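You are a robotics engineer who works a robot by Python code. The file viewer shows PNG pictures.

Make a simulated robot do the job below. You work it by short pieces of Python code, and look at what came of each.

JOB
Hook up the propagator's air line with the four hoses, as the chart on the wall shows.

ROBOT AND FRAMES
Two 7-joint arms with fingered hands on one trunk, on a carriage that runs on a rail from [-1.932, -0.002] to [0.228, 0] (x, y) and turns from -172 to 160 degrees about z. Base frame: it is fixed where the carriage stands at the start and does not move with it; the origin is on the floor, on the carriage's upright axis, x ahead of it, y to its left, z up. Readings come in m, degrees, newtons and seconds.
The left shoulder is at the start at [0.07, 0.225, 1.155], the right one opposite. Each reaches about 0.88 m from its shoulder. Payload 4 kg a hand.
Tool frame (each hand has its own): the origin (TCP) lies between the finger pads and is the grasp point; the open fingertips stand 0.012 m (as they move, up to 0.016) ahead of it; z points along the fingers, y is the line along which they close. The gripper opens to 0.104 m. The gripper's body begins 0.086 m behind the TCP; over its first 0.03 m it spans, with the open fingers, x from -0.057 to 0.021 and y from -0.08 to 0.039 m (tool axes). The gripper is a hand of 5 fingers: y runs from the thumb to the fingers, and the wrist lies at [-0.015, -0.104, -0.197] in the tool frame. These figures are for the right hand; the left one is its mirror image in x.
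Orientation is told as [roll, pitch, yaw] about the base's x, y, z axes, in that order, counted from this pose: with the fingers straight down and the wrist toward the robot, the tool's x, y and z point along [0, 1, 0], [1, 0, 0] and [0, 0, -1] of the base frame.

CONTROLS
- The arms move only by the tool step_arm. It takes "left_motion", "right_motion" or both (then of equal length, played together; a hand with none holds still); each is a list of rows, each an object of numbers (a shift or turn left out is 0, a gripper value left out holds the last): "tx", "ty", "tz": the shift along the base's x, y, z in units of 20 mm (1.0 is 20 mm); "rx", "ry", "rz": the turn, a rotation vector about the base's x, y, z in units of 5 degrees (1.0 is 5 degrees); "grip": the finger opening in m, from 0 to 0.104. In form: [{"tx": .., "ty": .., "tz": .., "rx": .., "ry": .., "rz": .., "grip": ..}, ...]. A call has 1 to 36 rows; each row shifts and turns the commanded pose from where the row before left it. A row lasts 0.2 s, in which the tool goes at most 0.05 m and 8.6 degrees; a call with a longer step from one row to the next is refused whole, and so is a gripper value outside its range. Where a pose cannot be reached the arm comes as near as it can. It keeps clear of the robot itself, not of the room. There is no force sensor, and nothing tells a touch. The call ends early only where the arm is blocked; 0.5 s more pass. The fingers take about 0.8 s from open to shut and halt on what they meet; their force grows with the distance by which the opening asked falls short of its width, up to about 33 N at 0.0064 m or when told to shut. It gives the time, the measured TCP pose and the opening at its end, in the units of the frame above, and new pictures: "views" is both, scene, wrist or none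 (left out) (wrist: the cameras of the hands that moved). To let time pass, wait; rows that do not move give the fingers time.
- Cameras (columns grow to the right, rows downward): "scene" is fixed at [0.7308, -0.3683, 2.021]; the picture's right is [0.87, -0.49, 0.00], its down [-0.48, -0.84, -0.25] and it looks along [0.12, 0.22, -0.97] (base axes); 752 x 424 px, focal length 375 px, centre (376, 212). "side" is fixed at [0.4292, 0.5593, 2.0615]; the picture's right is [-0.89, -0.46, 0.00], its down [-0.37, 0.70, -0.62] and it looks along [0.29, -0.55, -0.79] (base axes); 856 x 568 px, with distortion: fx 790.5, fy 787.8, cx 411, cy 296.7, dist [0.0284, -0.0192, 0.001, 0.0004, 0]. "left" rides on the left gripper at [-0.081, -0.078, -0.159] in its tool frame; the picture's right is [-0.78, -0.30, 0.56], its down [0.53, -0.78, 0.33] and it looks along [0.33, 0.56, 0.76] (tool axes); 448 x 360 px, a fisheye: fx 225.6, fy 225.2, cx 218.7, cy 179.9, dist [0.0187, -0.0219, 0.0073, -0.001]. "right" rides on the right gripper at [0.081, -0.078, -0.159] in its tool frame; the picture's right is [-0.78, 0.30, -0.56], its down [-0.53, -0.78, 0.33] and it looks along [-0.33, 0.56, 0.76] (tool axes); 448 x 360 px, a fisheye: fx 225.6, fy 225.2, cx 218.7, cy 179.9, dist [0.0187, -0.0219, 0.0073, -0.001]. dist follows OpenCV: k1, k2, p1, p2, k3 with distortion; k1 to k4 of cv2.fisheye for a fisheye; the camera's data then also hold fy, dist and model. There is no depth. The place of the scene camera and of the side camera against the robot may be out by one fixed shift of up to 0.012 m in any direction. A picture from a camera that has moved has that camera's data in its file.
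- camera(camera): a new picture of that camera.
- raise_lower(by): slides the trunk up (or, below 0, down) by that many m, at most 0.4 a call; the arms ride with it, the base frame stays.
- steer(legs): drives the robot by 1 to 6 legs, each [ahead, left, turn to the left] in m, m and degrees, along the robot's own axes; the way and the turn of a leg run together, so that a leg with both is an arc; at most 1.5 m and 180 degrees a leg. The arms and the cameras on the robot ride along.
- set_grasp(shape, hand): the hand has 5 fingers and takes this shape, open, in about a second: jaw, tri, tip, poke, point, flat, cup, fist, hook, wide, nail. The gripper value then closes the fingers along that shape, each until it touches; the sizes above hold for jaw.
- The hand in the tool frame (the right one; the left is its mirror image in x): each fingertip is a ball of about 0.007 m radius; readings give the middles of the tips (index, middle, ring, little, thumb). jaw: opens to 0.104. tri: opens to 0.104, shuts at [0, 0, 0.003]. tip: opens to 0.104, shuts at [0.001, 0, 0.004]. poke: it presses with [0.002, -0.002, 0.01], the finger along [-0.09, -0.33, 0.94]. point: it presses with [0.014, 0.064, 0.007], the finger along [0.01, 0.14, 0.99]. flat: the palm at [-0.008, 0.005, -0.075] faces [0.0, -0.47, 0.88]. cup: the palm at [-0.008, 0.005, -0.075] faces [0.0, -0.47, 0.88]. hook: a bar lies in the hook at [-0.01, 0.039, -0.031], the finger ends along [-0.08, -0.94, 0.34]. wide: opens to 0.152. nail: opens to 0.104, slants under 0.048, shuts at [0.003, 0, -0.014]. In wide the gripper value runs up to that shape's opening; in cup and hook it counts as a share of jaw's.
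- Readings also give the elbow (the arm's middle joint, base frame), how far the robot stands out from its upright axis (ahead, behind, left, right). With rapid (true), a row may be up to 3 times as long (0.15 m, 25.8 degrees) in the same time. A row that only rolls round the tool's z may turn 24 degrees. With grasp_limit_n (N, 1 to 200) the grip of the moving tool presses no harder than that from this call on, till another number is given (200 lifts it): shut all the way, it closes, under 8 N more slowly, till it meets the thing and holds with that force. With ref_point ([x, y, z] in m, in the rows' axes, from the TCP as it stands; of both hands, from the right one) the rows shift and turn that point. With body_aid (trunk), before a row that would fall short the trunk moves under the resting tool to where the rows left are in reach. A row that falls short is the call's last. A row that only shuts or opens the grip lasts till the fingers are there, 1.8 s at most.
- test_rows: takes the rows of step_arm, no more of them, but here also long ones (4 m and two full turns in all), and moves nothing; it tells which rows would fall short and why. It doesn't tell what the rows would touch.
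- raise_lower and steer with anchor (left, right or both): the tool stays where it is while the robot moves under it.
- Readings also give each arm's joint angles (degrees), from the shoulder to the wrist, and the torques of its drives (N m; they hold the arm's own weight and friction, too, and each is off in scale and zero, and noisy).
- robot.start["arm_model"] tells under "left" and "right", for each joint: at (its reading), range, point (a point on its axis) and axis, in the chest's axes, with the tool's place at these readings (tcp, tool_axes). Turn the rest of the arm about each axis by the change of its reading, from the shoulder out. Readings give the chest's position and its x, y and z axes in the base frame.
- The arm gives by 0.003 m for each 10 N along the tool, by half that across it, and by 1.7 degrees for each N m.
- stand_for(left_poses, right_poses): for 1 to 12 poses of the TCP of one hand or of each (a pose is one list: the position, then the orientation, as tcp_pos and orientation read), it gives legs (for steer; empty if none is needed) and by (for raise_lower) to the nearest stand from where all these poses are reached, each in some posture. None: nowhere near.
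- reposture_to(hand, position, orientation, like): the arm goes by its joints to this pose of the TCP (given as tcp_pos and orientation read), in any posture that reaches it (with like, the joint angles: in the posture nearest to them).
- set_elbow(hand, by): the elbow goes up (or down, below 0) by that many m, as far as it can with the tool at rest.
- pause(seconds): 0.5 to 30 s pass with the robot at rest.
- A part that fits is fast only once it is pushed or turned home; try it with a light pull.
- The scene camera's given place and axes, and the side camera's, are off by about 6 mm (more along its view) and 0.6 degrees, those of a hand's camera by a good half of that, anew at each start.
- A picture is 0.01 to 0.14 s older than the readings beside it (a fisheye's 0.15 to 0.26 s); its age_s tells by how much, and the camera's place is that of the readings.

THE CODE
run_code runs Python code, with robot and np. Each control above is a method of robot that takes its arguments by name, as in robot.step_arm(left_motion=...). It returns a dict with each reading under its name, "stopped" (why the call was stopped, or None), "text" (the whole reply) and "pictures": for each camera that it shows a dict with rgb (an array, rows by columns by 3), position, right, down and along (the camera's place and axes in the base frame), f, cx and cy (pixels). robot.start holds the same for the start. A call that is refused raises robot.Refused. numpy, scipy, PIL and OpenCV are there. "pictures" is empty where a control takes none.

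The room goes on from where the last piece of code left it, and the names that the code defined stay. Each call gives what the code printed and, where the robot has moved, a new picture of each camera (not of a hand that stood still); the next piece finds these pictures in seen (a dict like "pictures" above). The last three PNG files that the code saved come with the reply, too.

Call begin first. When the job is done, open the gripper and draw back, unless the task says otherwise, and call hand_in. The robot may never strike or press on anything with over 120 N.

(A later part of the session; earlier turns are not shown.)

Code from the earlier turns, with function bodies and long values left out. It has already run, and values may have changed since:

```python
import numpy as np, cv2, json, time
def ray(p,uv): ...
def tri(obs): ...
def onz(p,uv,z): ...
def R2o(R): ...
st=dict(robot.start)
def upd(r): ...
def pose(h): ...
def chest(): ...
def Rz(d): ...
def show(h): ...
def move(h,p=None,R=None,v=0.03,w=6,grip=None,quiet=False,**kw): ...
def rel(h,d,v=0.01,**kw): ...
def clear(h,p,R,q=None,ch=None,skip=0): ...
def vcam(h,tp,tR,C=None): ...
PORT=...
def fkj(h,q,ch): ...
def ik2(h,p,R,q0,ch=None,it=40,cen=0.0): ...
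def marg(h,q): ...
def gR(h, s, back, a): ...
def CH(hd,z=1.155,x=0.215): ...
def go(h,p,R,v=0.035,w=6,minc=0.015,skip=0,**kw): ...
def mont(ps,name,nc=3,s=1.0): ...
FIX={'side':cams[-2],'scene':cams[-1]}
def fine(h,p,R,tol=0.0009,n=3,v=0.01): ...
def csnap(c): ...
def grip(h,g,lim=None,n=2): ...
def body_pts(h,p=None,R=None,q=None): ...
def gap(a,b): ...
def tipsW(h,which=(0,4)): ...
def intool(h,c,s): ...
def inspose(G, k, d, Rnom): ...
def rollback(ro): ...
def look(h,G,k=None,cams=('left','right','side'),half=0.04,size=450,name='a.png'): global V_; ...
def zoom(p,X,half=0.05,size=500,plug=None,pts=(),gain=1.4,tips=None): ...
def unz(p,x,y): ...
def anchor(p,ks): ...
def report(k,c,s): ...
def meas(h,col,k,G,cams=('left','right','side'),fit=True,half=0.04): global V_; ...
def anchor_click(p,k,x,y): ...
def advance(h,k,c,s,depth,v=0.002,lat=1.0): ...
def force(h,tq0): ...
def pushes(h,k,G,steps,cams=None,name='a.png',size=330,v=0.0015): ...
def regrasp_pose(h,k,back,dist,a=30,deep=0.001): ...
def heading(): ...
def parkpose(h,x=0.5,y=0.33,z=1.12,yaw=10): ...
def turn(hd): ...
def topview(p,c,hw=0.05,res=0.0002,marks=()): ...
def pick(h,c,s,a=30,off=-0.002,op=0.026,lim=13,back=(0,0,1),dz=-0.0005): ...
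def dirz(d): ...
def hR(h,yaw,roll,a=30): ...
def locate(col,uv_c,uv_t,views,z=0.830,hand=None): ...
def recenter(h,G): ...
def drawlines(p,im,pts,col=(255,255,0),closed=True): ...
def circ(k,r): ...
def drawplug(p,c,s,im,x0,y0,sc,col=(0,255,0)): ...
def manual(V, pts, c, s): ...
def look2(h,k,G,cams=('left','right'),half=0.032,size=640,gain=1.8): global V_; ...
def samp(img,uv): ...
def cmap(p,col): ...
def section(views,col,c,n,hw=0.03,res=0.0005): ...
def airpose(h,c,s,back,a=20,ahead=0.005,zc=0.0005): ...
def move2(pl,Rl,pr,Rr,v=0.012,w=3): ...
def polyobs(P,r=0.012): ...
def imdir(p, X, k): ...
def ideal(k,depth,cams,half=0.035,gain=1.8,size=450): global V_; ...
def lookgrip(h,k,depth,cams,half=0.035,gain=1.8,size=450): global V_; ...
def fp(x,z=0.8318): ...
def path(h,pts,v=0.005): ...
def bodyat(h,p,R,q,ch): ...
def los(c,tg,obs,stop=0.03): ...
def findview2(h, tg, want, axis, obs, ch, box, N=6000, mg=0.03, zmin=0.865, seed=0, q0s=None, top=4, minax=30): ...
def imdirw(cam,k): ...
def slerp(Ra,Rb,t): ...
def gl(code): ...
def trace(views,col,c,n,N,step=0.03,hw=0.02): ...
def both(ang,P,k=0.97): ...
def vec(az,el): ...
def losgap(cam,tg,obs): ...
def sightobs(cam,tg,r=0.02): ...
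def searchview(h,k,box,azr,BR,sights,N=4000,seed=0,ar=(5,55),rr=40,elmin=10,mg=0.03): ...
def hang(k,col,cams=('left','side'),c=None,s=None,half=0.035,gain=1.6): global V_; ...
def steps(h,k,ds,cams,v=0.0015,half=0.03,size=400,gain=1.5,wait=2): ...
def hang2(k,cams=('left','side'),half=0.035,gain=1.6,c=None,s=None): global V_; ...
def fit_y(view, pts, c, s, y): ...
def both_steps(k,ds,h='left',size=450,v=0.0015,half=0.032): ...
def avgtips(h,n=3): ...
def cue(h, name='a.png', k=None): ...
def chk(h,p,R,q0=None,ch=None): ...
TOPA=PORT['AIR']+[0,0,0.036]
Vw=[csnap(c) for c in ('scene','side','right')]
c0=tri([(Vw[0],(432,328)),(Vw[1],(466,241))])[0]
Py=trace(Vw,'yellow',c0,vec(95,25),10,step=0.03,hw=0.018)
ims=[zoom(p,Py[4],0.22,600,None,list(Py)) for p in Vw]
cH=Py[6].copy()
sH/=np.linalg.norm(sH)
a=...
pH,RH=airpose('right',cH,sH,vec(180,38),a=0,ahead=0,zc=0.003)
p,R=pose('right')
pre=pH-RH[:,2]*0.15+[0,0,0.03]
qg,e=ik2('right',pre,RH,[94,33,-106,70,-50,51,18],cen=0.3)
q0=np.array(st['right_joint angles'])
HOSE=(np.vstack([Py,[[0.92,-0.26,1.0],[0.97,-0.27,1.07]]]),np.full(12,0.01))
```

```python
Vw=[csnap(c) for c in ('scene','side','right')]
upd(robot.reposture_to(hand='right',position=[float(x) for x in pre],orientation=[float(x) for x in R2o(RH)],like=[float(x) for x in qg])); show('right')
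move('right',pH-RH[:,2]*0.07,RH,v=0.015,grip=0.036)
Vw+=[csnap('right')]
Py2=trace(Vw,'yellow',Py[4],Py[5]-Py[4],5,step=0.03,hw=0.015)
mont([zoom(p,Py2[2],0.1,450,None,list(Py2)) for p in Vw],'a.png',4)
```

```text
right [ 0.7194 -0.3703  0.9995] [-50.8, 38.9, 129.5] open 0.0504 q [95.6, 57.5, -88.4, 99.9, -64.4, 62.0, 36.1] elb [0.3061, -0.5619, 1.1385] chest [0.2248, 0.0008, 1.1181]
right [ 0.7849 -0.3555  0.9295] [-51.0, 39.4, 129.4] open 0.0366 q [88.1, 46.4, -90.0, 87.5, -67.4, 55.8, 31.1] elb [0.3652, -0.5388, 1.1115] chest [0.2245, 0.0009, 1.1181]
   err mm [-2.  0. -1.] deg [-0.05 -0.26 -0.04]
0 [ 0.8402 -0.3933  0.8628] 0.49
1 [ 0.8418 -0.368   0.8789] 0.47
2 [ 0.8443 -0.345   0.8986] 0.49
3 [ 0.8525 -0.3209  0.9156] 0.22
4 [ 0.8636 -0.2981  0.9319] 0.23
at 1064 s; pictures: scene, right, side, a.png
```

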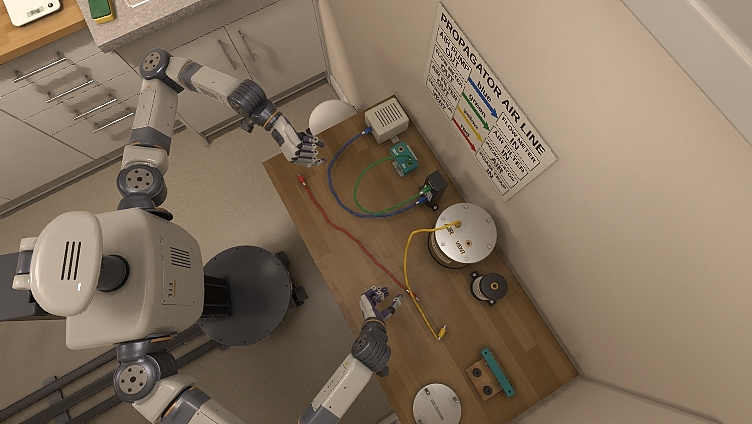

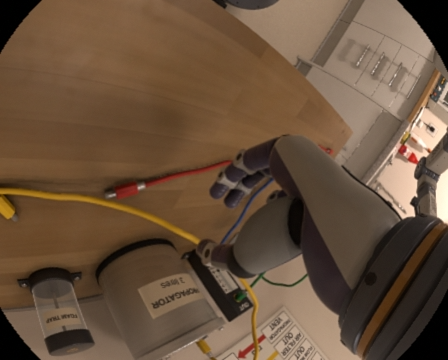

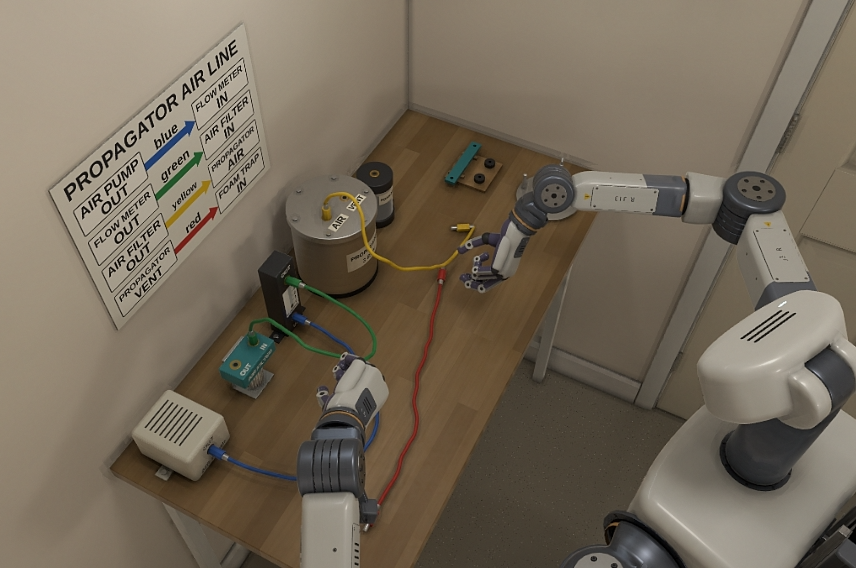

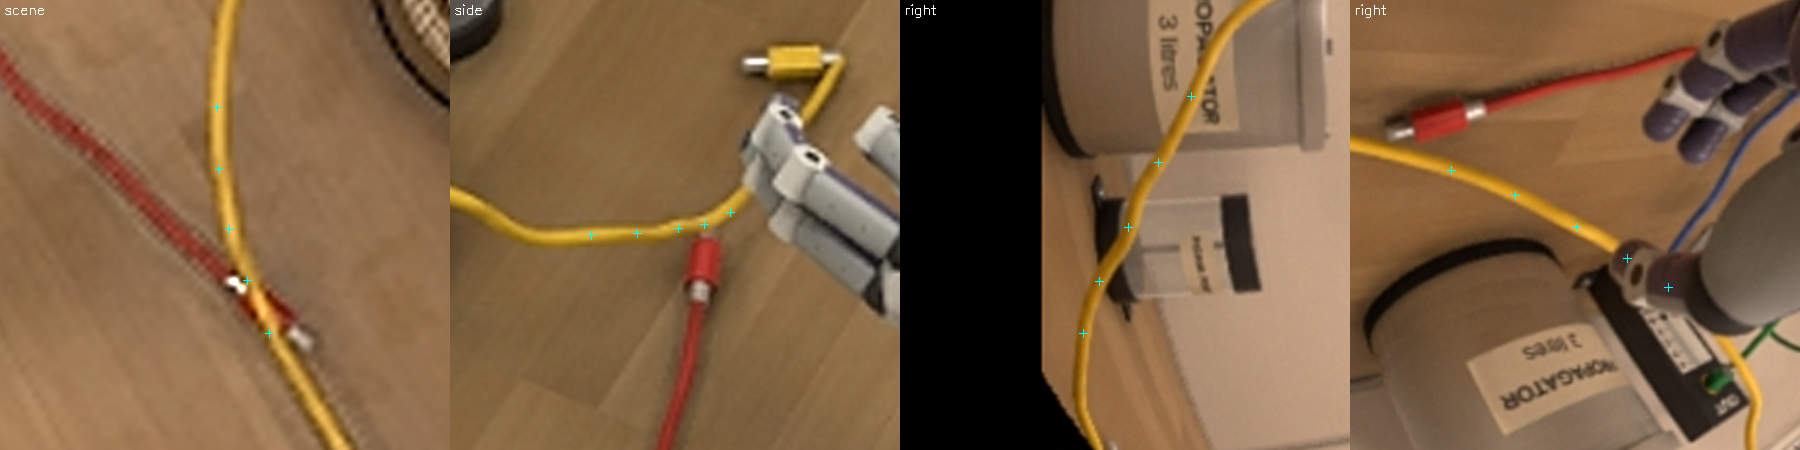

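```python
cH=Py2[2].copy(); sH=Py2[1]-Py2[3]; sH/=np.linalg.norm(sH)
pH,RH=airpose('right',cH,sH,vec(180,38),a=0,ahead=0,zc=0.0025)
move('right',pH-RH[:,2]*0.02,RH,v=0.012,quiet=True); move('right',pH,RH,v=0.005,quiet=True); fine('right',pH,RH,n=1,v=0.003)
V1=[csnap(c) for c in ('right','side','scene')]
c2,sc=section(V1,'yellow',cH+sH*0.022,sH,hw=0.012); print(intool('right',c2,sH),sc)
a=[zoom(p,cH,0.05,450,None,[cH]+tipsW('right',(0,1,4))) for p in V1]
grip('right',0.0,lim=6); grip('right',0.0,lim=10)
V1=[csnap(c) for c in ('right','side','scene')]
mont(a+[zoom(p,cH,0.05,450,None,[cH]) for p in V1],'a.png',3)
```

```text
fine right [ 0.8407 -0.3443  0.9004] err [-1.5  1.2  0.6] [ 0.2  0.1 -0.3] q [84.6, 36.5, -89.2, 73.5, -66.4, 55.4, 26.1]
(array([0.023 , 0.0004, 0.0123]), array([ 1.    , -0.0061,  0.003 ])) 0.20691483036566619
right opening 0.0 tips [0.0097, 0.0035, 0.0043] [-0.0074, 0.0046, 0.0064] [0.0006, -0.0124, 0.0049]
right opening 0.0 tips [0.0086, 0.0047, 0.0054] [-0.0096, 0.0045, 0.0053] [0.0007, -0.0114, 0.0053]
at 1072 s; pictures: scene, right, side, a.png
```

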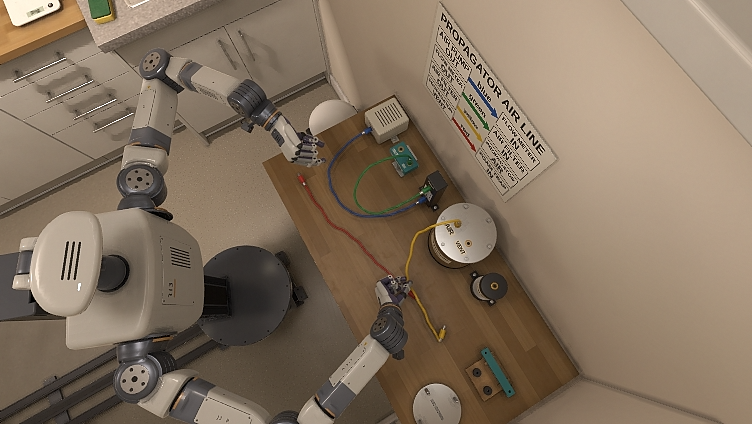

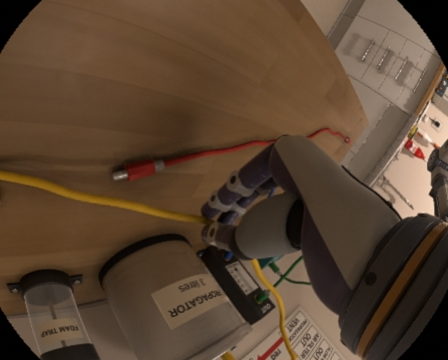

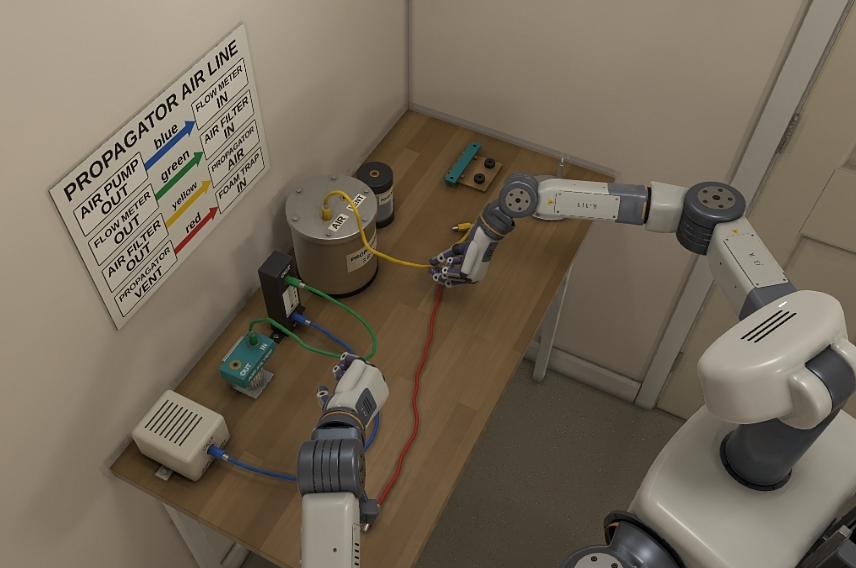

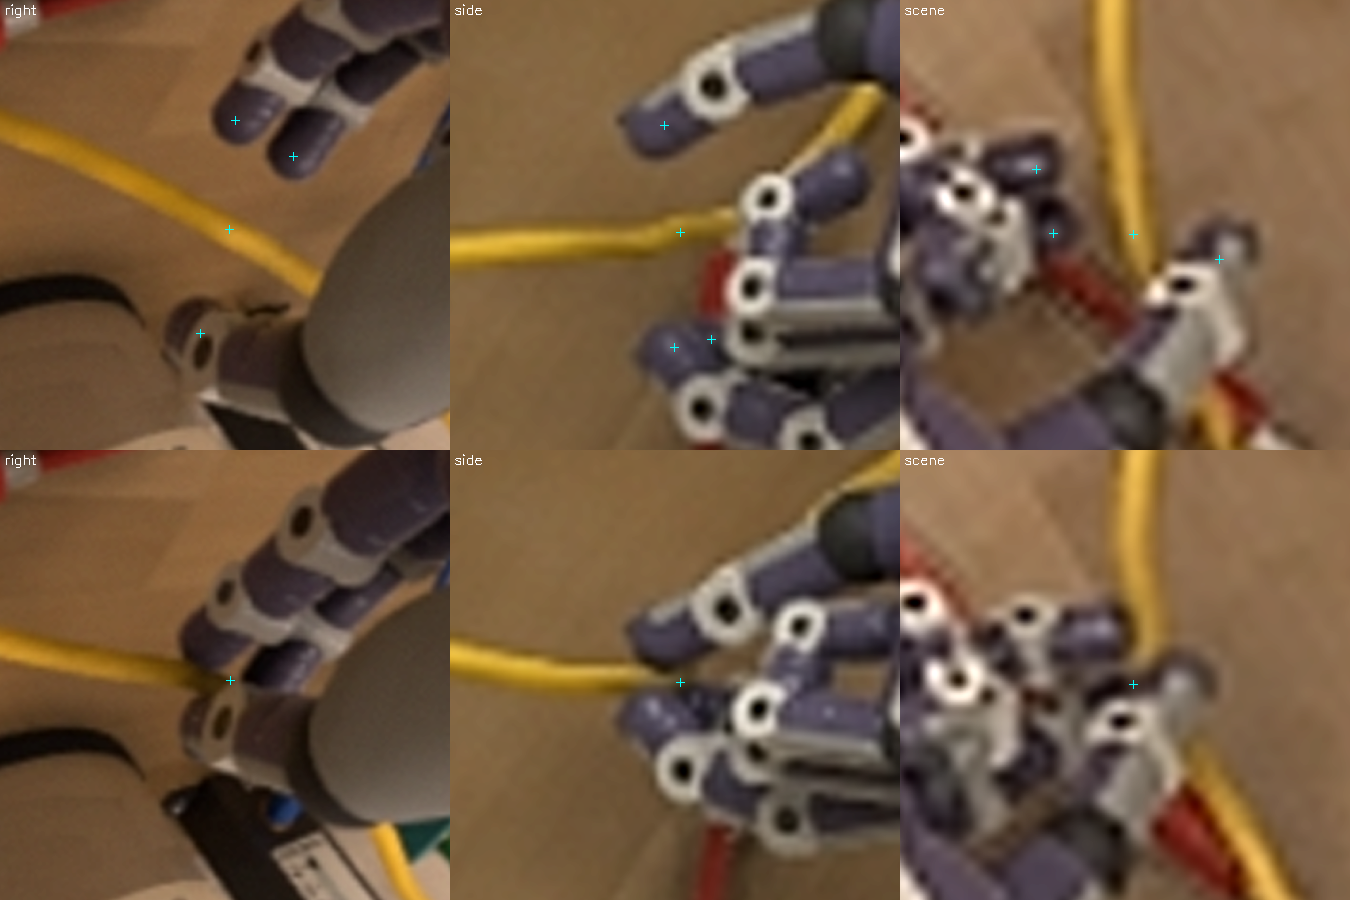

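```python
Vs=[csnap(c) for c in ('scene','side','left')]
PR=trace(Vs,'yellow',Py2[3]+[0.003,0.01,0.006],Py2[4]-Py2[3],13,step=0.03,hw=0.015)
print('len',np.linalg.norm(np.diff(np.vstack([cH,PR]),axis=0),axis=1).cumsum())
p,R=pose('right')
Ra=gR('right',vec(-90,-60),vec(185,15),0); Rb=gR('right',[0,0,-1],vec(180,0),0)
chk('right',[0.84,-0.41,1.04],Ra); chk('right',[0.85,-0.40,1.14],Rb)
go('right',[0.84,-0.41,1.04],Ra,v=0.012,w=3,quiet=True)
go('right',[0.85,-0.40,1.14],Rb,v=0.012,w=3)
upd(robot.pause(seconds=1.5))
```

```text
0 [ 0.8607 -0.3144  0.923 ] 0.38
1 [ 0.8772 -0.2954  0.9407] 0.41
2 [ 0.8943 -0.2779  0.958 ] 0.42
3 [ 0.9083 -0.2621  0.9802] 0.41
4 [ 0.9287 -0.2495  0.9998] 0.41
5 [ 0.9471 -0.2524  1.03  ] 0.35
6 [ 0.9561 -0.2589  1.0591] 0.2
7 [ 0.9639 -0.2584  1.0889] 0.16
8 [ 0.9755 -0.2471  1.1167] 0.07
9 [ 0.9815 -0.2206  1.1381] 0.05
10 [ 0.9734 -0.1892  1.15  ] 0.1
11 [ 0.9528 -0.1629  1.1537] 0.07
12 [ 0.9348 -0.1412  1.1717] 0.06
len [0.0425 0.0732 0.1033 0.1339 0.1648 0.2003 0.2315 0.2623 0.2945 0.3291 0.3636 0.3972 0.4307]
right [ 0.84 -0.41  1.04] e 0.0 marg 66 q [ 78.  49. -70.  77. -51.  49.  15.] clear (0.105, 'disc', 14) gap 0.33
right [ 0.85 -0.4   1.14] e 0.0 marg 60 q [ 77.  49. -63.  84. -39.  30.  32.] clear (0.166, 'disc', 14) gap 0.33
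right [ 0.8492 -0.4     1.1388] [-90.0, 0.0, 90.1] open 0.0 q [77.8, 49.7, -65.3, 83.9, -36.4, 29.4, 30.0] elb [0.3449, -0.547, 1.0779] chest [0.2217, 0.0001, 1.1172]
   err mm [-0.8  0.  -1.2] deg [0.  0.  0.1]
at 1080 s; pictures: scene, right, side
```

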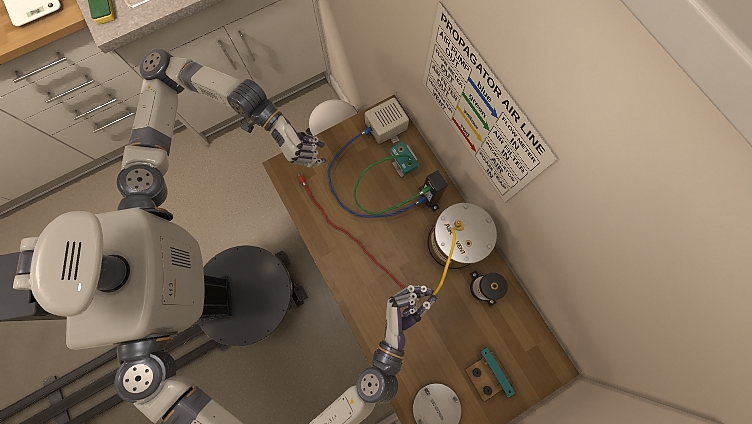

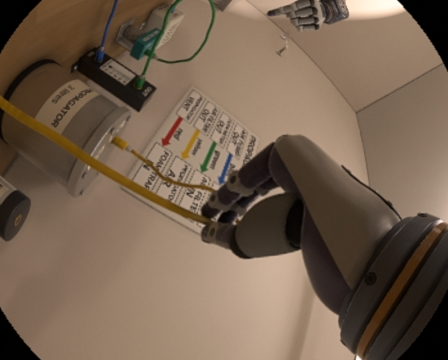

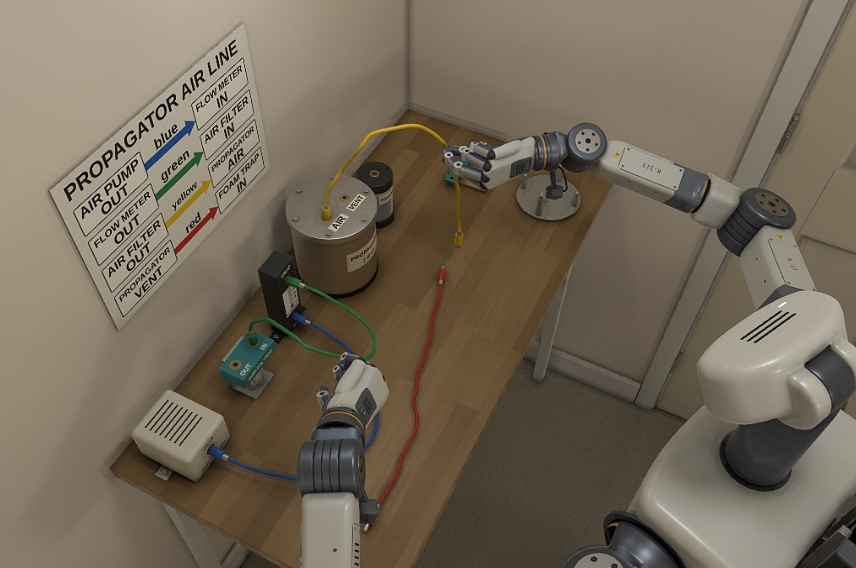

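```python
Vs=[csnap(c) for c in ('scene','side','left','right')]
PR=trace([Vs[0],Vs[1],Vs[3]],'yellow',TOPA+[0,0,0.01],[0,0,1],12,step=0.028,hw=0.015)
print('len',np.linalg.norm(np.diff(np.vstack([TOPA,PR]),axis=0),axis=1).cumsum(), np.linalg.norm(PR[-1]-pose('right')[0]))
PG=trace(Vs[:3],'green',PORT['fIN']+[0,0,0.05],[0,0,1],16,step=0.03,hw=0.018)
mont([zoom(p,[0.98,-0.18,1.05],0.3,620,None,list(PR)+list(PG),gain=1.2) for p in Vs[:3]],'a.png',3)
```

```text
0 [ 1.0359 -0.2834  1.0459] 0.24
1 [ 1.027  -0.2899  1.0739] 0.37
2 [ 1.0169 -0.3009  1.0982] 0.25
3 [ 1.0033 -0.3065  1.1229] 0.25
4 [ 0.988  -0.3036  1.1477] 0.24
5 [ 0.9722 -0.301   1.1707] 0.32
6 [ 0.9596 -0.3103  1.1972] 0.18
7 [ 0.9356 -0.315   1.2166] 0.06
8 [ 0.9104 -0.3184  1.2297] 0.07
9 [ 0.8828 -0.3332  1.2339] 0.07
10 [ 0.852  -0.3377  1.2267] 0.07
11 [ 0.8232 -0.3295  1.2208] 0.04
len [0.0108 0.0409 0.0695 0.0982 0.1275 0.1556 0.1863 0.2176 0.2462 0.2778 0.3097 0.3402] 0.11101112778307014
0 [ 1.0375 -0.027   0.9623] 0.8
1 [ 1.0211 -0.0269  0.9923] 0.75
2 [ 0.9967 -0.0261  1.0131] 0.84
3 [ 0.9635 -0.0202  1.0202] 0.87
4 [ 0.9325 -0.0157  1.0169] 0.88
5 [ 0.9032 -0.0135  1.0088] 0.86
6 [ 0.8738 -0.0233  0.9997] 0.86
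7 [ 0.85   -0.0385  0.9862] 0.24
8 [ 0.833  -0.058   0.9686] 0.74
9 [ 0.8302 -0.0884  0.9517] 0.28
10 [ 0.8456 -0.1173  0.9392] 0.36
11 [ 0.8772 -0.1389  0.9438] 0.58
12 [ 0.9102 -0.141   0.9581] 0.8
13 [ 0.9418 -0.1442  0.9603] 0.84
14 [ 0.9717 -0.1458  0.9639] 0.84
15 [ 1.0017 -0.1464  0.9651] 0.7
at 1081 s; pictures: a.png
```

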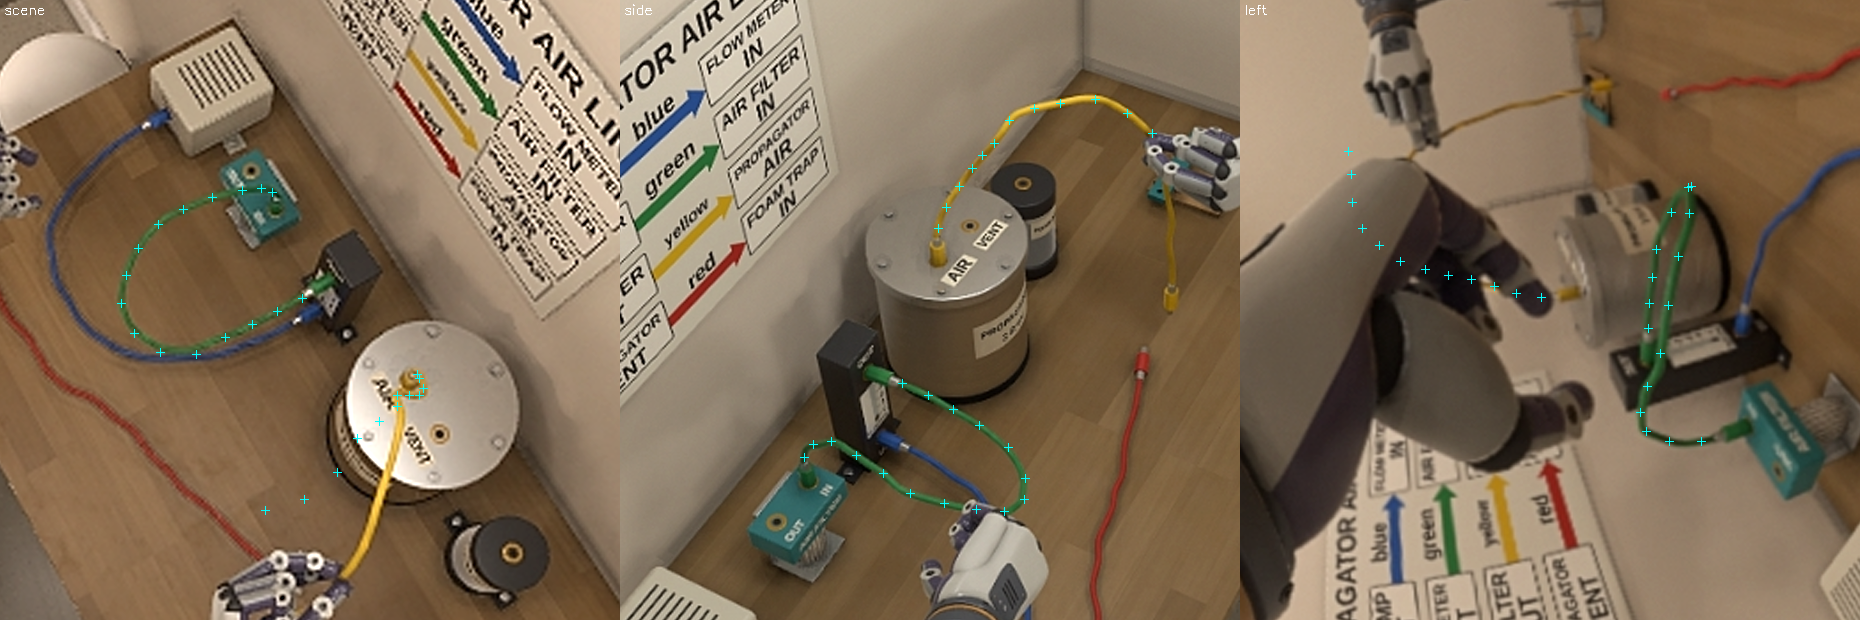

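```python
GREEN=(PG.copy(),np.full(len(PG),0.006))
upd(robot.steer(legs=[[0,0,-9-heading()]],anchor='right')); print(heading(),st['robot x, y, heading']); show('right'); show('left')
for roll in (50,65):
  for az in (175,190):
    Rh=gR('right',vec(az-90,-(90-roll)),vec(az,0),0)
    print(roll,az); chk('right',[0.89,-0.29,1.25],Rh); chk('right',[1.03,-0.06,1.26],Rh); chk('right',[1.04,-0.05,1.15],Rh)
```

```text
-8.795388422738439 [0.225, -0.0001, -9.0]
right [ 0.8499 -0.3969  1.1385] [-89.9, 0.1, 90.2] open 0.0 q [72.4, 68.6, -61.1, 93.8, -33.5, 26.3, 30.4] elb [0.3479, -0.5578, 1.0826] chest [0.2215, 0.0001, 1.1172]
left [0.781  0.1729 1.0869] [57.2, -2.6, -102.3] open 0.0314 q [67.7, 82.4, -49.6, 123.2, 105.1, -41.1, -74.3] elb [0.4365, 0.5358, 1.1063] chest [0.2215, 0.0001, 1.1172]
50 175
right [ 0.89 -0.29  1.25] e 0.0 marg 43 q [ 68.  48. -49. 101. -18. -14.  44.] clear (0.216, 'table', 'arm') gap 0.33
right [ 1.03 -0.06  1.26] e 0.0 marg 31 q [ 87.   8. -70.  62. -46. -23.  69.] clear (0.128, 'wall', 2) gap 0.175
right [ 1.04 -0.05  1.15] e 0.0 marg 24 q [ 67.   1. -50.  59. -84. -16.  80.] clear (0.112, 'meter', 15) gap 0.172
50 190
right [ 0.89 -0.29  1.25] e 0.0 marg 52 q [ 68.  48. -46.  92.  -8.   9.  41.] clear (0.216, 'table', 'arm') gap 0.33
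right [ 1.03 -0.06  1.26] e 0.0 marg 27 q [ 77.   4. -42.  56. -41.   7.  47.] clear (0.128, 'wall', 16) gap 0.213
right [ 1.04 -0.05  1.15] e 0.0 marg 20 q [ 64.  -3. -31.  53. -35.  16.  23.] clear (0.104, 'meter', 15) gap 0.211
65 175
right [ 0.89 -0.29  1.25] e 0.0 marg 42 q [ 54.  35. -29. 102. -12. -18.  33.] clear (0.152, 'table', 'arm') gap 0.33
right [ 1.03 -0.06  1.26] e 0.0 marg 25 q [ 78.   2. -54.  61. -59. -26.  76.] clear (0.129, 'wall', 2) gap 0.152
right [ 1.04 -0.05  1.15] e 0.005 marg 0 q [ 55. -23.  -4.  56. -30.  11.  -9.] clear (0.09, 'table', 'arm') gap 0.146
65 190
right [ 0.89 -0.29  1.25] e 0.0 marg 49 q [ 59.  42. -35.  95.   1.   2.  36.] clear (0.178, 'table', 'arm') gap 0.33
right [ 1.03 -0.06  1.26] e 0.0 marg 19 q [ 70.  -4. -29.  58. -42.   5.  44.] clear (0.13, 'wall', 16) gap 0.185
right [ 1.04 -0.05  1.15] e 0.0 marg 13 q [ 60. -10. -21.  53. -27.  16.  16.] clear (0.092, 'table', 'arm') gap 0.18
at 1084 s; pictures: scene, left, side
```

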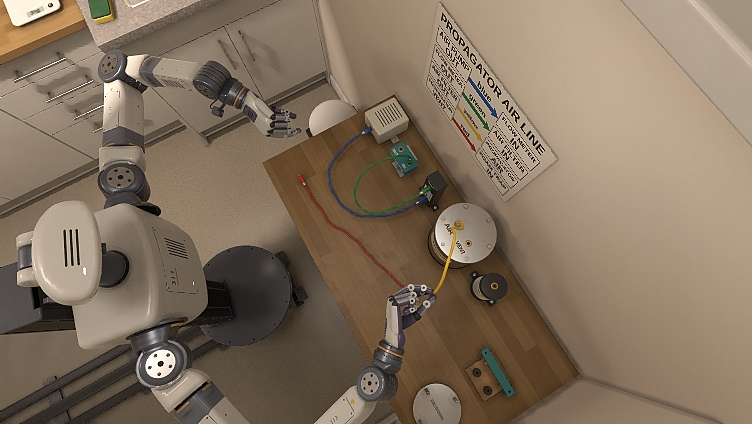

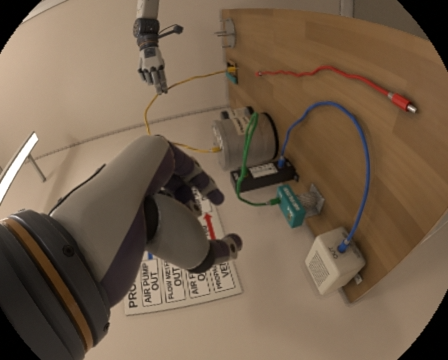

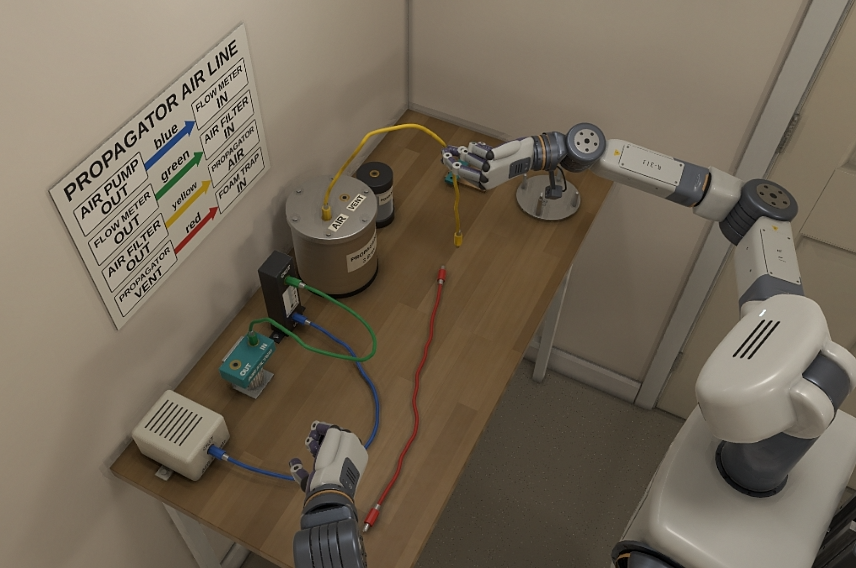

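```python
Rh=gR('right',vec(88,-40),vec(178,0),0)
go('right',[0.87,-0.33,1.24],slerp(pose('right')[1],Rh,0.5),v=0.012,w=3,quiet=True)
go('right',[0.90,-0.22,1.26],Rh,v=0.010,w=3)
upd(robot.pause(seconds=2))
```

```text
right [ 0.9013 -0.222   1.2602] [-90.3, -50.0, 88.0] open 0.0 q [78.8, 43.6, -62.0, 100.5, -26.9, -20.7, 56.5] elb [0.4767, -0.4895, 1.077] chest [0.2234, 0.0008, 1.1159]
   err mm [ 1.3 -2.   0.2] deg [-0.01 -0.19 -0.23]
at 1094 s; pictures: scene, right, side
```

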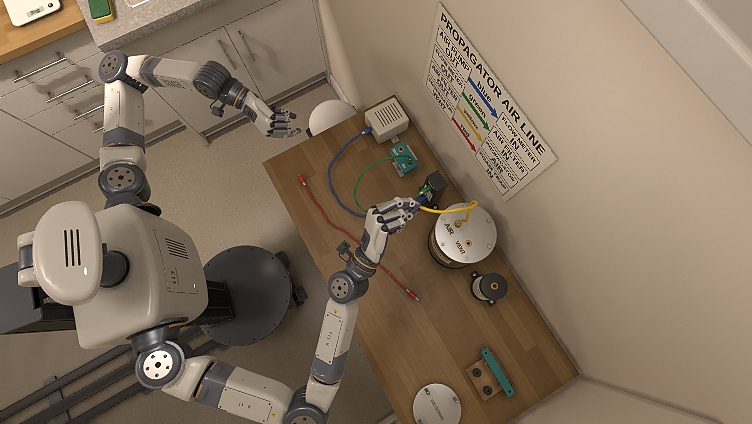

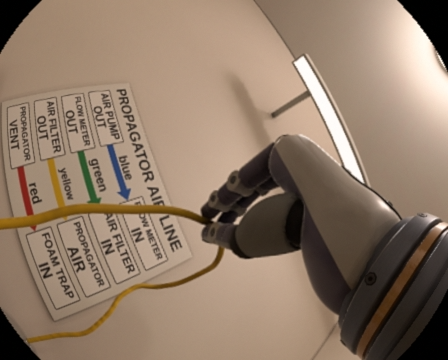

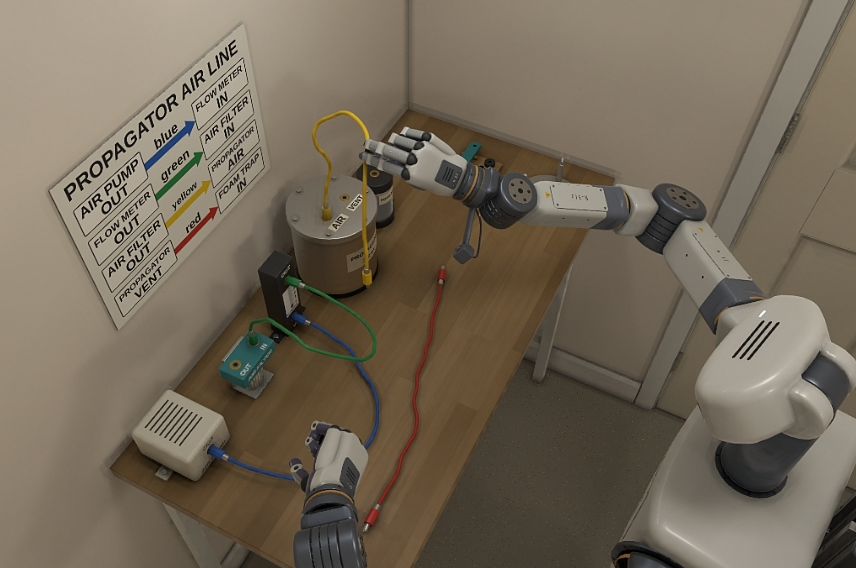

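```python
Vs=[csnap(c) for c in ('side','left')]
print(ray(Vs[0],(367,278)))
o,d=ray(Vs[0],(367,278)); g=o+d*((1.04-o[2])/d[2]); print(g)
mont([zoom(p,g,0.09,600,None,[g],gain=1.5) for p in Vs],'a.png',2)
```

```text
(array([0.4223, 0.5472, 2.049 ]), array([ 0.3491, -0.5379, -0.7674]))
[ 0.8813 -0.16    1.04  ]
at 1094 s; pictures: a.png
```

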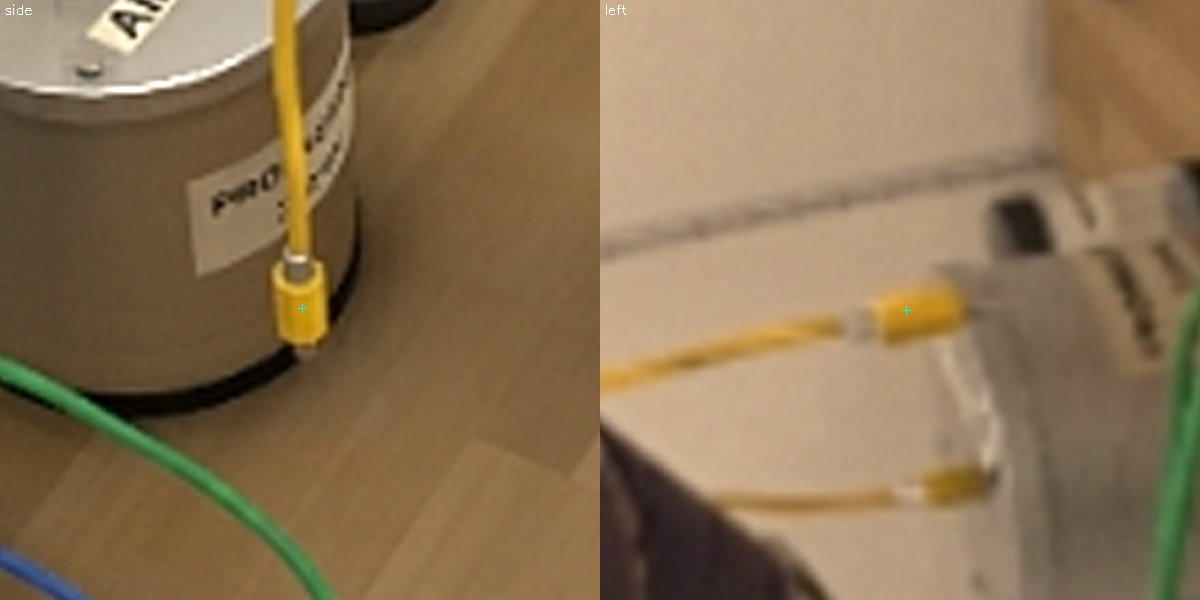

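```python
offL=np.array([-0.019,0.060,-0.224]); Rh=pose('right')[1]
for yw in (0,-12):
    Rr_=Rz(yw)@Rh; o_=Rz(yw)@offL
    for c in ([1.05,-0.05,1.04],[1.044,0.024,0.95],[1.044,0.024,0.925]):
        qr=chk('right',np.array(c)-o_,Rr_)
    BR=body_pts('right',np.array(c)-o_,Rr_,qr)
    for az in (140,150,160,170):
        P,R=regrasp_pose('left','fOUT',dirz(az),0.02,a=30)
        q,e=ik2('left',P,R,[80,13,-58,51,84,-42,-89],cen=0.3); B=body_pts('left',P,R,q)
        print('  L',az,round(e,4),round(marg('left',q)),np.round(q),clear('left',P,R,q,skip=2),'gapR',round(gap(B,BR),3),'green',round(gap(B,GREEN),3),'side los',losgap(FIX['side']['position'],PORT['fOUT']+[0,0,0.01],(B[0][2:],B[1][2:])),'cam',np.round(vcam('left',P,R)['position'],3))
```

```text
right [ 1.069 -0.11   1.264] e 0.0 marg 22 q [ 77.  -1. -33.  49. -58.   3.  49.] clear (0.09, 'wall', 2) gap 0.243
right [ 1.063 -0.036  1.174] e 0.0 marg 23 q [ 77.  -0. -61.  49. -91. -19. 101.] clear (0.096, 'wall', 2) gap 0.173
right [ 1.063 -0.036  1.149] e 0.0 marg 24 q [ 76.   1. -66.  48. -91. -22. 105.] clear (0.096, 'wall', 2) gap 0.179
  L 140 0.0004 5 [  81.   10.  -30.    7.   98.  -79. -159.] (0.019, 'filter', 2) gapR 0.073 green 0.034 side los -0.011 cam [0.959 0.199 0.944]
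  L 150 0.0 36 [  67.   19.  -34.   42.   97.  -64. -136.] (0.019, 'filter', 2) gapR 0.066 green 0.029 side los -0.017 cam [0.93  0.182 0.944]
  L 160 0.0 47 [  63.   24.  -41.   55.   93.  -51. -119.] (0.019, 'filter', 2) gapR 0.054 green 0.022 side los -0.016 cam [0.904 0.159 0.944]
  L 170 0.0 52 [ 65.  29. -52.  64.  85. -38. -99.] (0.019, 'filter', 2) gapR 0.04 green 0.016 side los -0.009 cam [0.883 0.133 0.944]
right [ 1.056 -0.113  1.264] e 0.0 marg 30 q [ 86.   7. -64.  57. -45. -25.  60.] clear (0.098, 'wall', 2) gap 0.213
right [ 1.05  -0.039  1.174] e 0.0 marg 22 q [ 78.  -1. -67.  54. -59. -33.  68.] clear (0.104, 'wall', 2) gap 0.144
right [ 1.05  -0.039  1.149] e 0.0 marg 22 q [ 75.  -1. -67.  54. -64. -33.  71.] clear (0.104, 'wall', 2) gap 0.151
  L 140 0.0004 5 [  81.   10.  -30.    7.   98.  -79. -159.] (0.019, 'filter', 2) gapR 0.064 green 0.034 side los -0.011 cam [0.959 0.199 0.944]
  L 150 0.0 36 [  67.   19.  -34.   42.   97.  -64. -136.] (0.019, 'filter', 2) gapR 0.051 green 0.029 side los -0.017 cam [0.93  0.182 0.944]
  L 160 0.0 47 [  63.   24.  -41.   55.   93.  -51. -119.] (0.019, 'filter', 2) gapR 0.037 green 0.022 side los -0.016 cam [0.904 0.159 0.944]
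  L 170 0.0 52 [ 65.  29. -52.  64.  85. -38. -99.] (0.019, 'filter', 2) gapR 0.026 green 0.016 side los -0.009 cam [0.883 0.133 0.944]
at 1094 s; pictures: none, as the robot has not moved
```

```python
Rh2=Rz(-10)@Rh; o_=Rz(-10)@offL
for c in ([0.96,-0.11,1.06],[1.045,-0.07,1.055],[1.05,-0.015,1.035],[1.046,0.024,0.985]):
    P=np.array(c)-o_; print('chord',round(np.linalg.norm(P-TOPA),3))
    go('right',P,Rh2,v=0.007,w=2,quiet=True)
show('right'); upd(robot.pause(seconds=2))
hang2('fOUT',cams=('left','side'),half=0.07)
```

```text
chord 0.28
chord 0.285
chord 0.302
chord 0.298
right [ 1.0543 -0.0419  1.2096] [-90.2, -49.7, 77.8] open 0.0 q [79.3, -1.0, -61.8, 53.7, -57.0, -26.9, 64.3] elb [0.5944, -0.2609, 1.0608] chest [0.2237, 0.0009, 1.1156]
at 1110 s; pictures: scene, right, side, a.png
```

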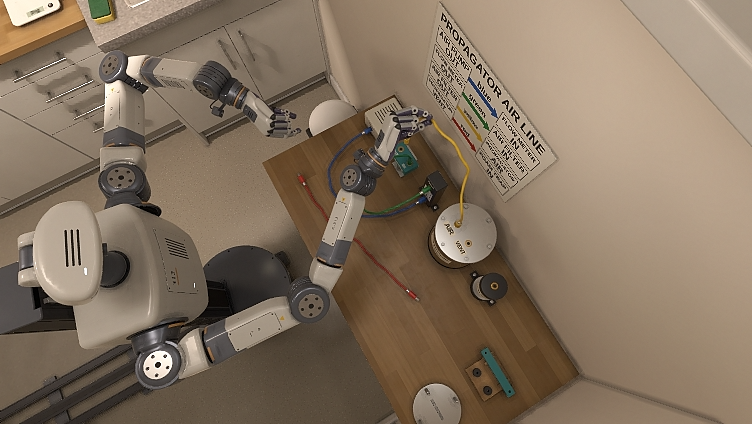

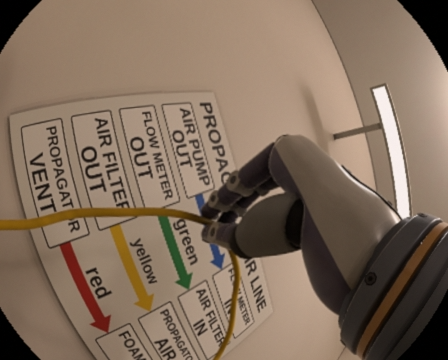

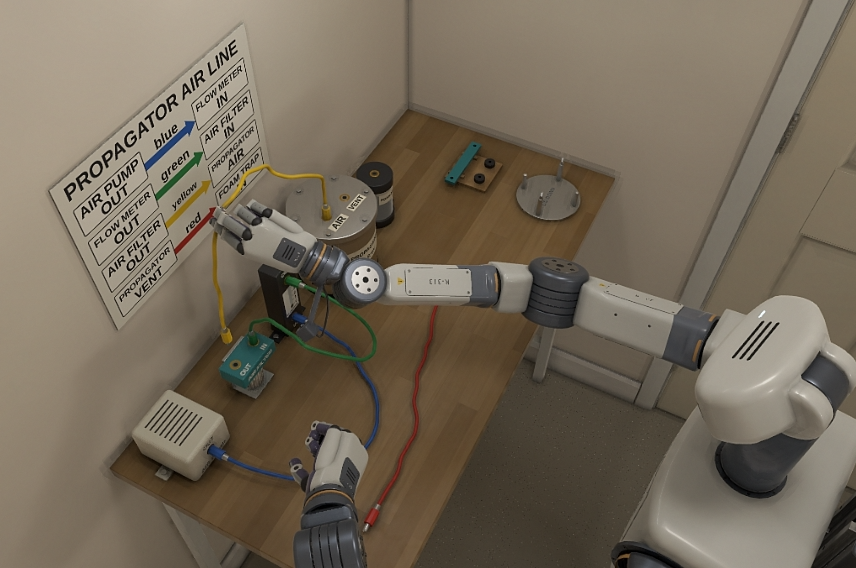

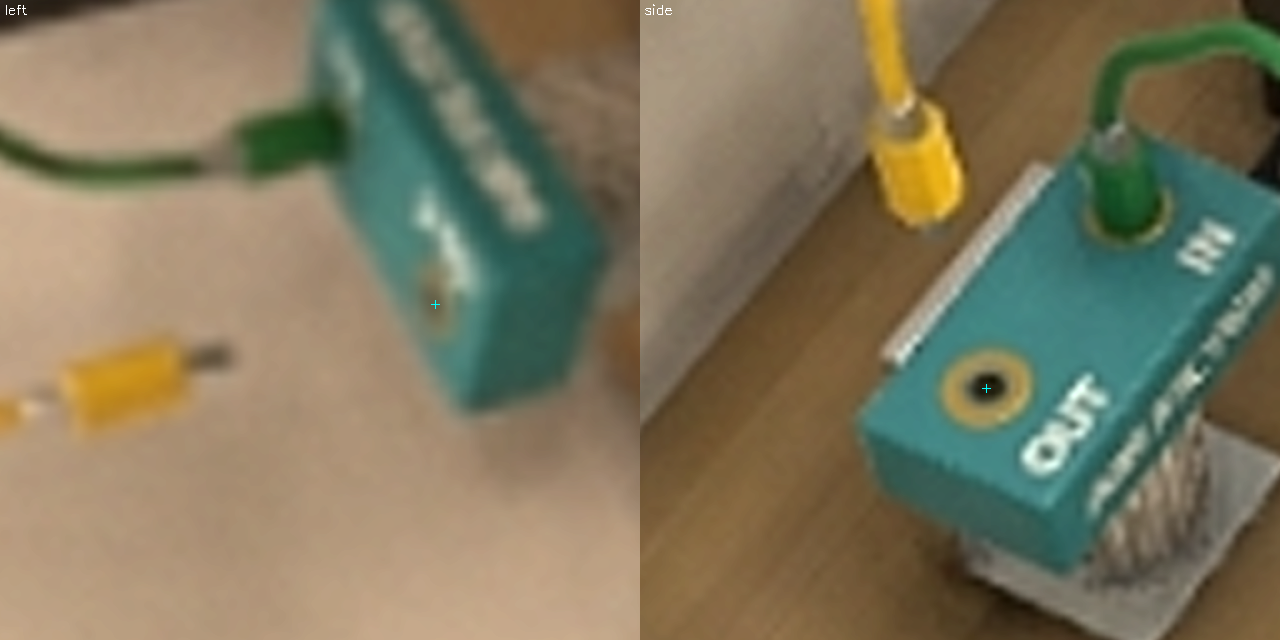

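```python
Pp,Rp=regrasp_pose('left','fOUT',dirz(155),0.045,a=30)
Po=Pp+dirz(140)*0.055
q=chk('left',Po,Rp); B=body_pts('left',Po,Rp,q); print('green',gap(B,GREEN),'los',losgap(FIX['side']['position'],PORT['fOUT']+[0,0,0.0],B),losgap(FIX['side']['position'],PORT['fOUT']+[0,0,0.04],B))
go('left',Po+[-0.06,0.06,0.03],Rp,v=0.025,quiet=True)
go('left',Po,Rp,v=0.012)
rel('right',[0,0,-0.025],v=0.003); upd(robot.pause(seconds=2))
hang2('fOUT',cams=('left','side'),half=0.042)
```

```text
left [1.    0.06  0.959] e 0.0 marg 54 q [  61.   34.  -42.   67.   99.  -56. -118.] clear (0.059, 'filter', 2) gap 0.053
green 0.05048385134558093 los 0.003 0.024
left [0.9999 0.0609 0.9567] [59.7, 0.1, -115.1] open 0.0314 q [66.2, 37.5, -53.6, 67.1, 109.4, -49.9, -120.3] elb [0.6132, 0.3628, 1.0165] chest [0.2232, 0.0011, 1.1202]
   err mm [-0.6  1.2 -2.2] deg [ 0.22  0.23 -0.1 ]
at 1119 s; pictures: scene, right, left, side, a.png
```

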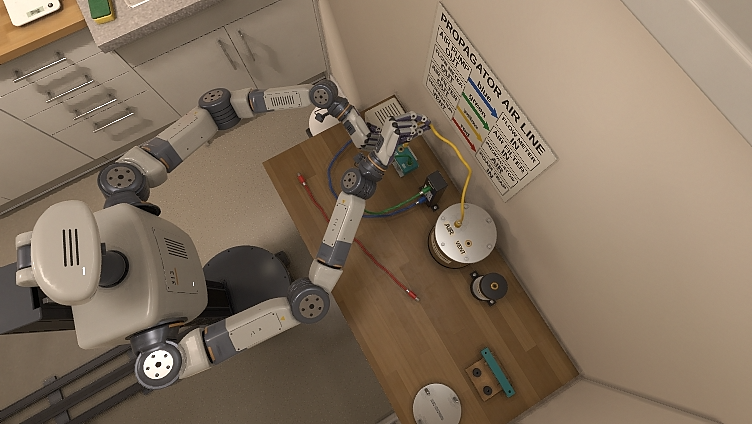

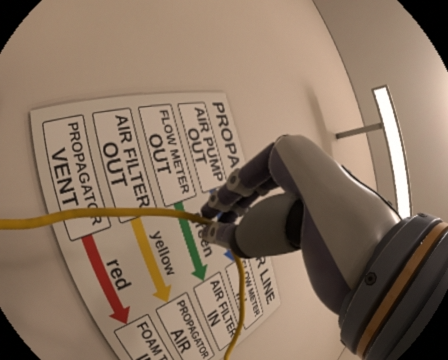

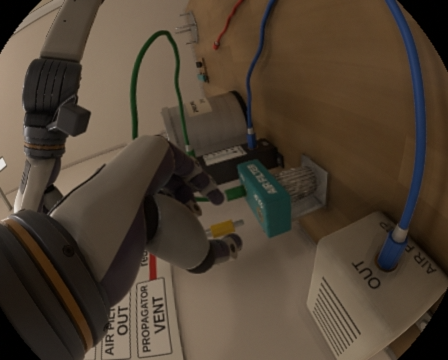

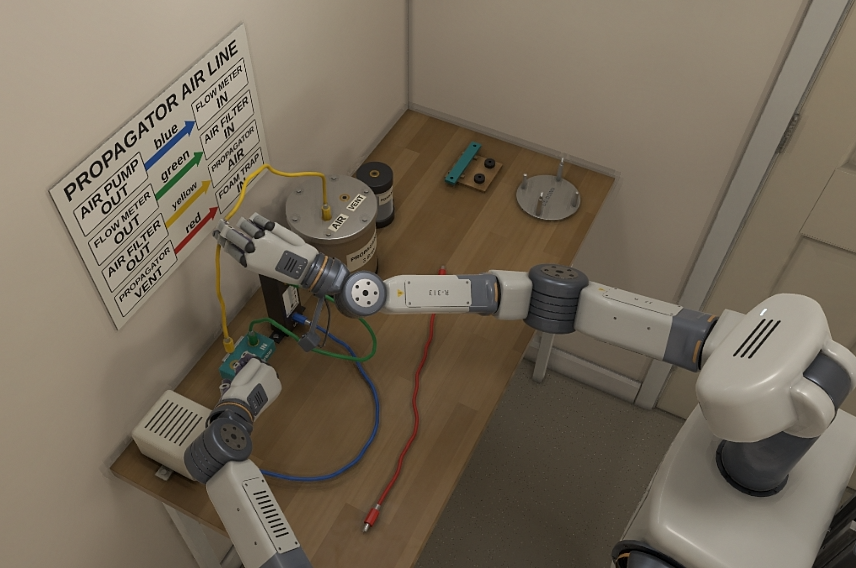

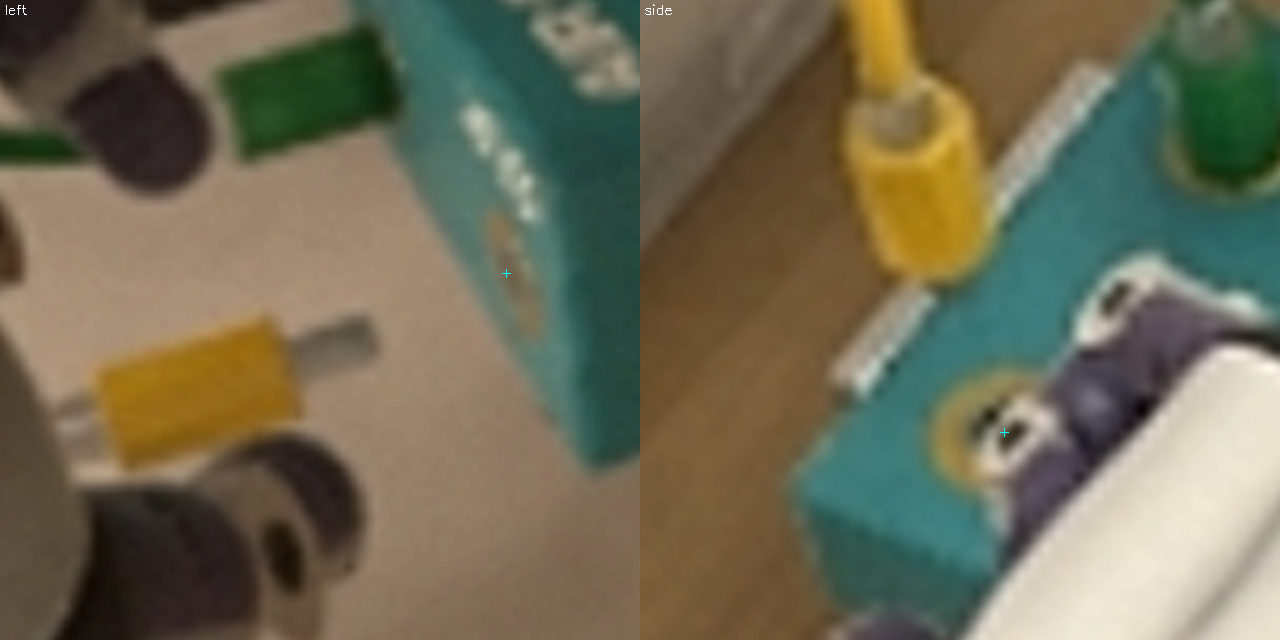

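```python
rel('left',dirz(150)*0.018+[0,0,-0.010],v=0.008)
rel('right',[0,0,-0.011],v=0.002); upd(robot.pause(seconds=2))
hang2('fOUT',cams=('left','side'),half=0.036)
```

```text
at 1124 s; pictures: scene, right, left, side, a.png
```

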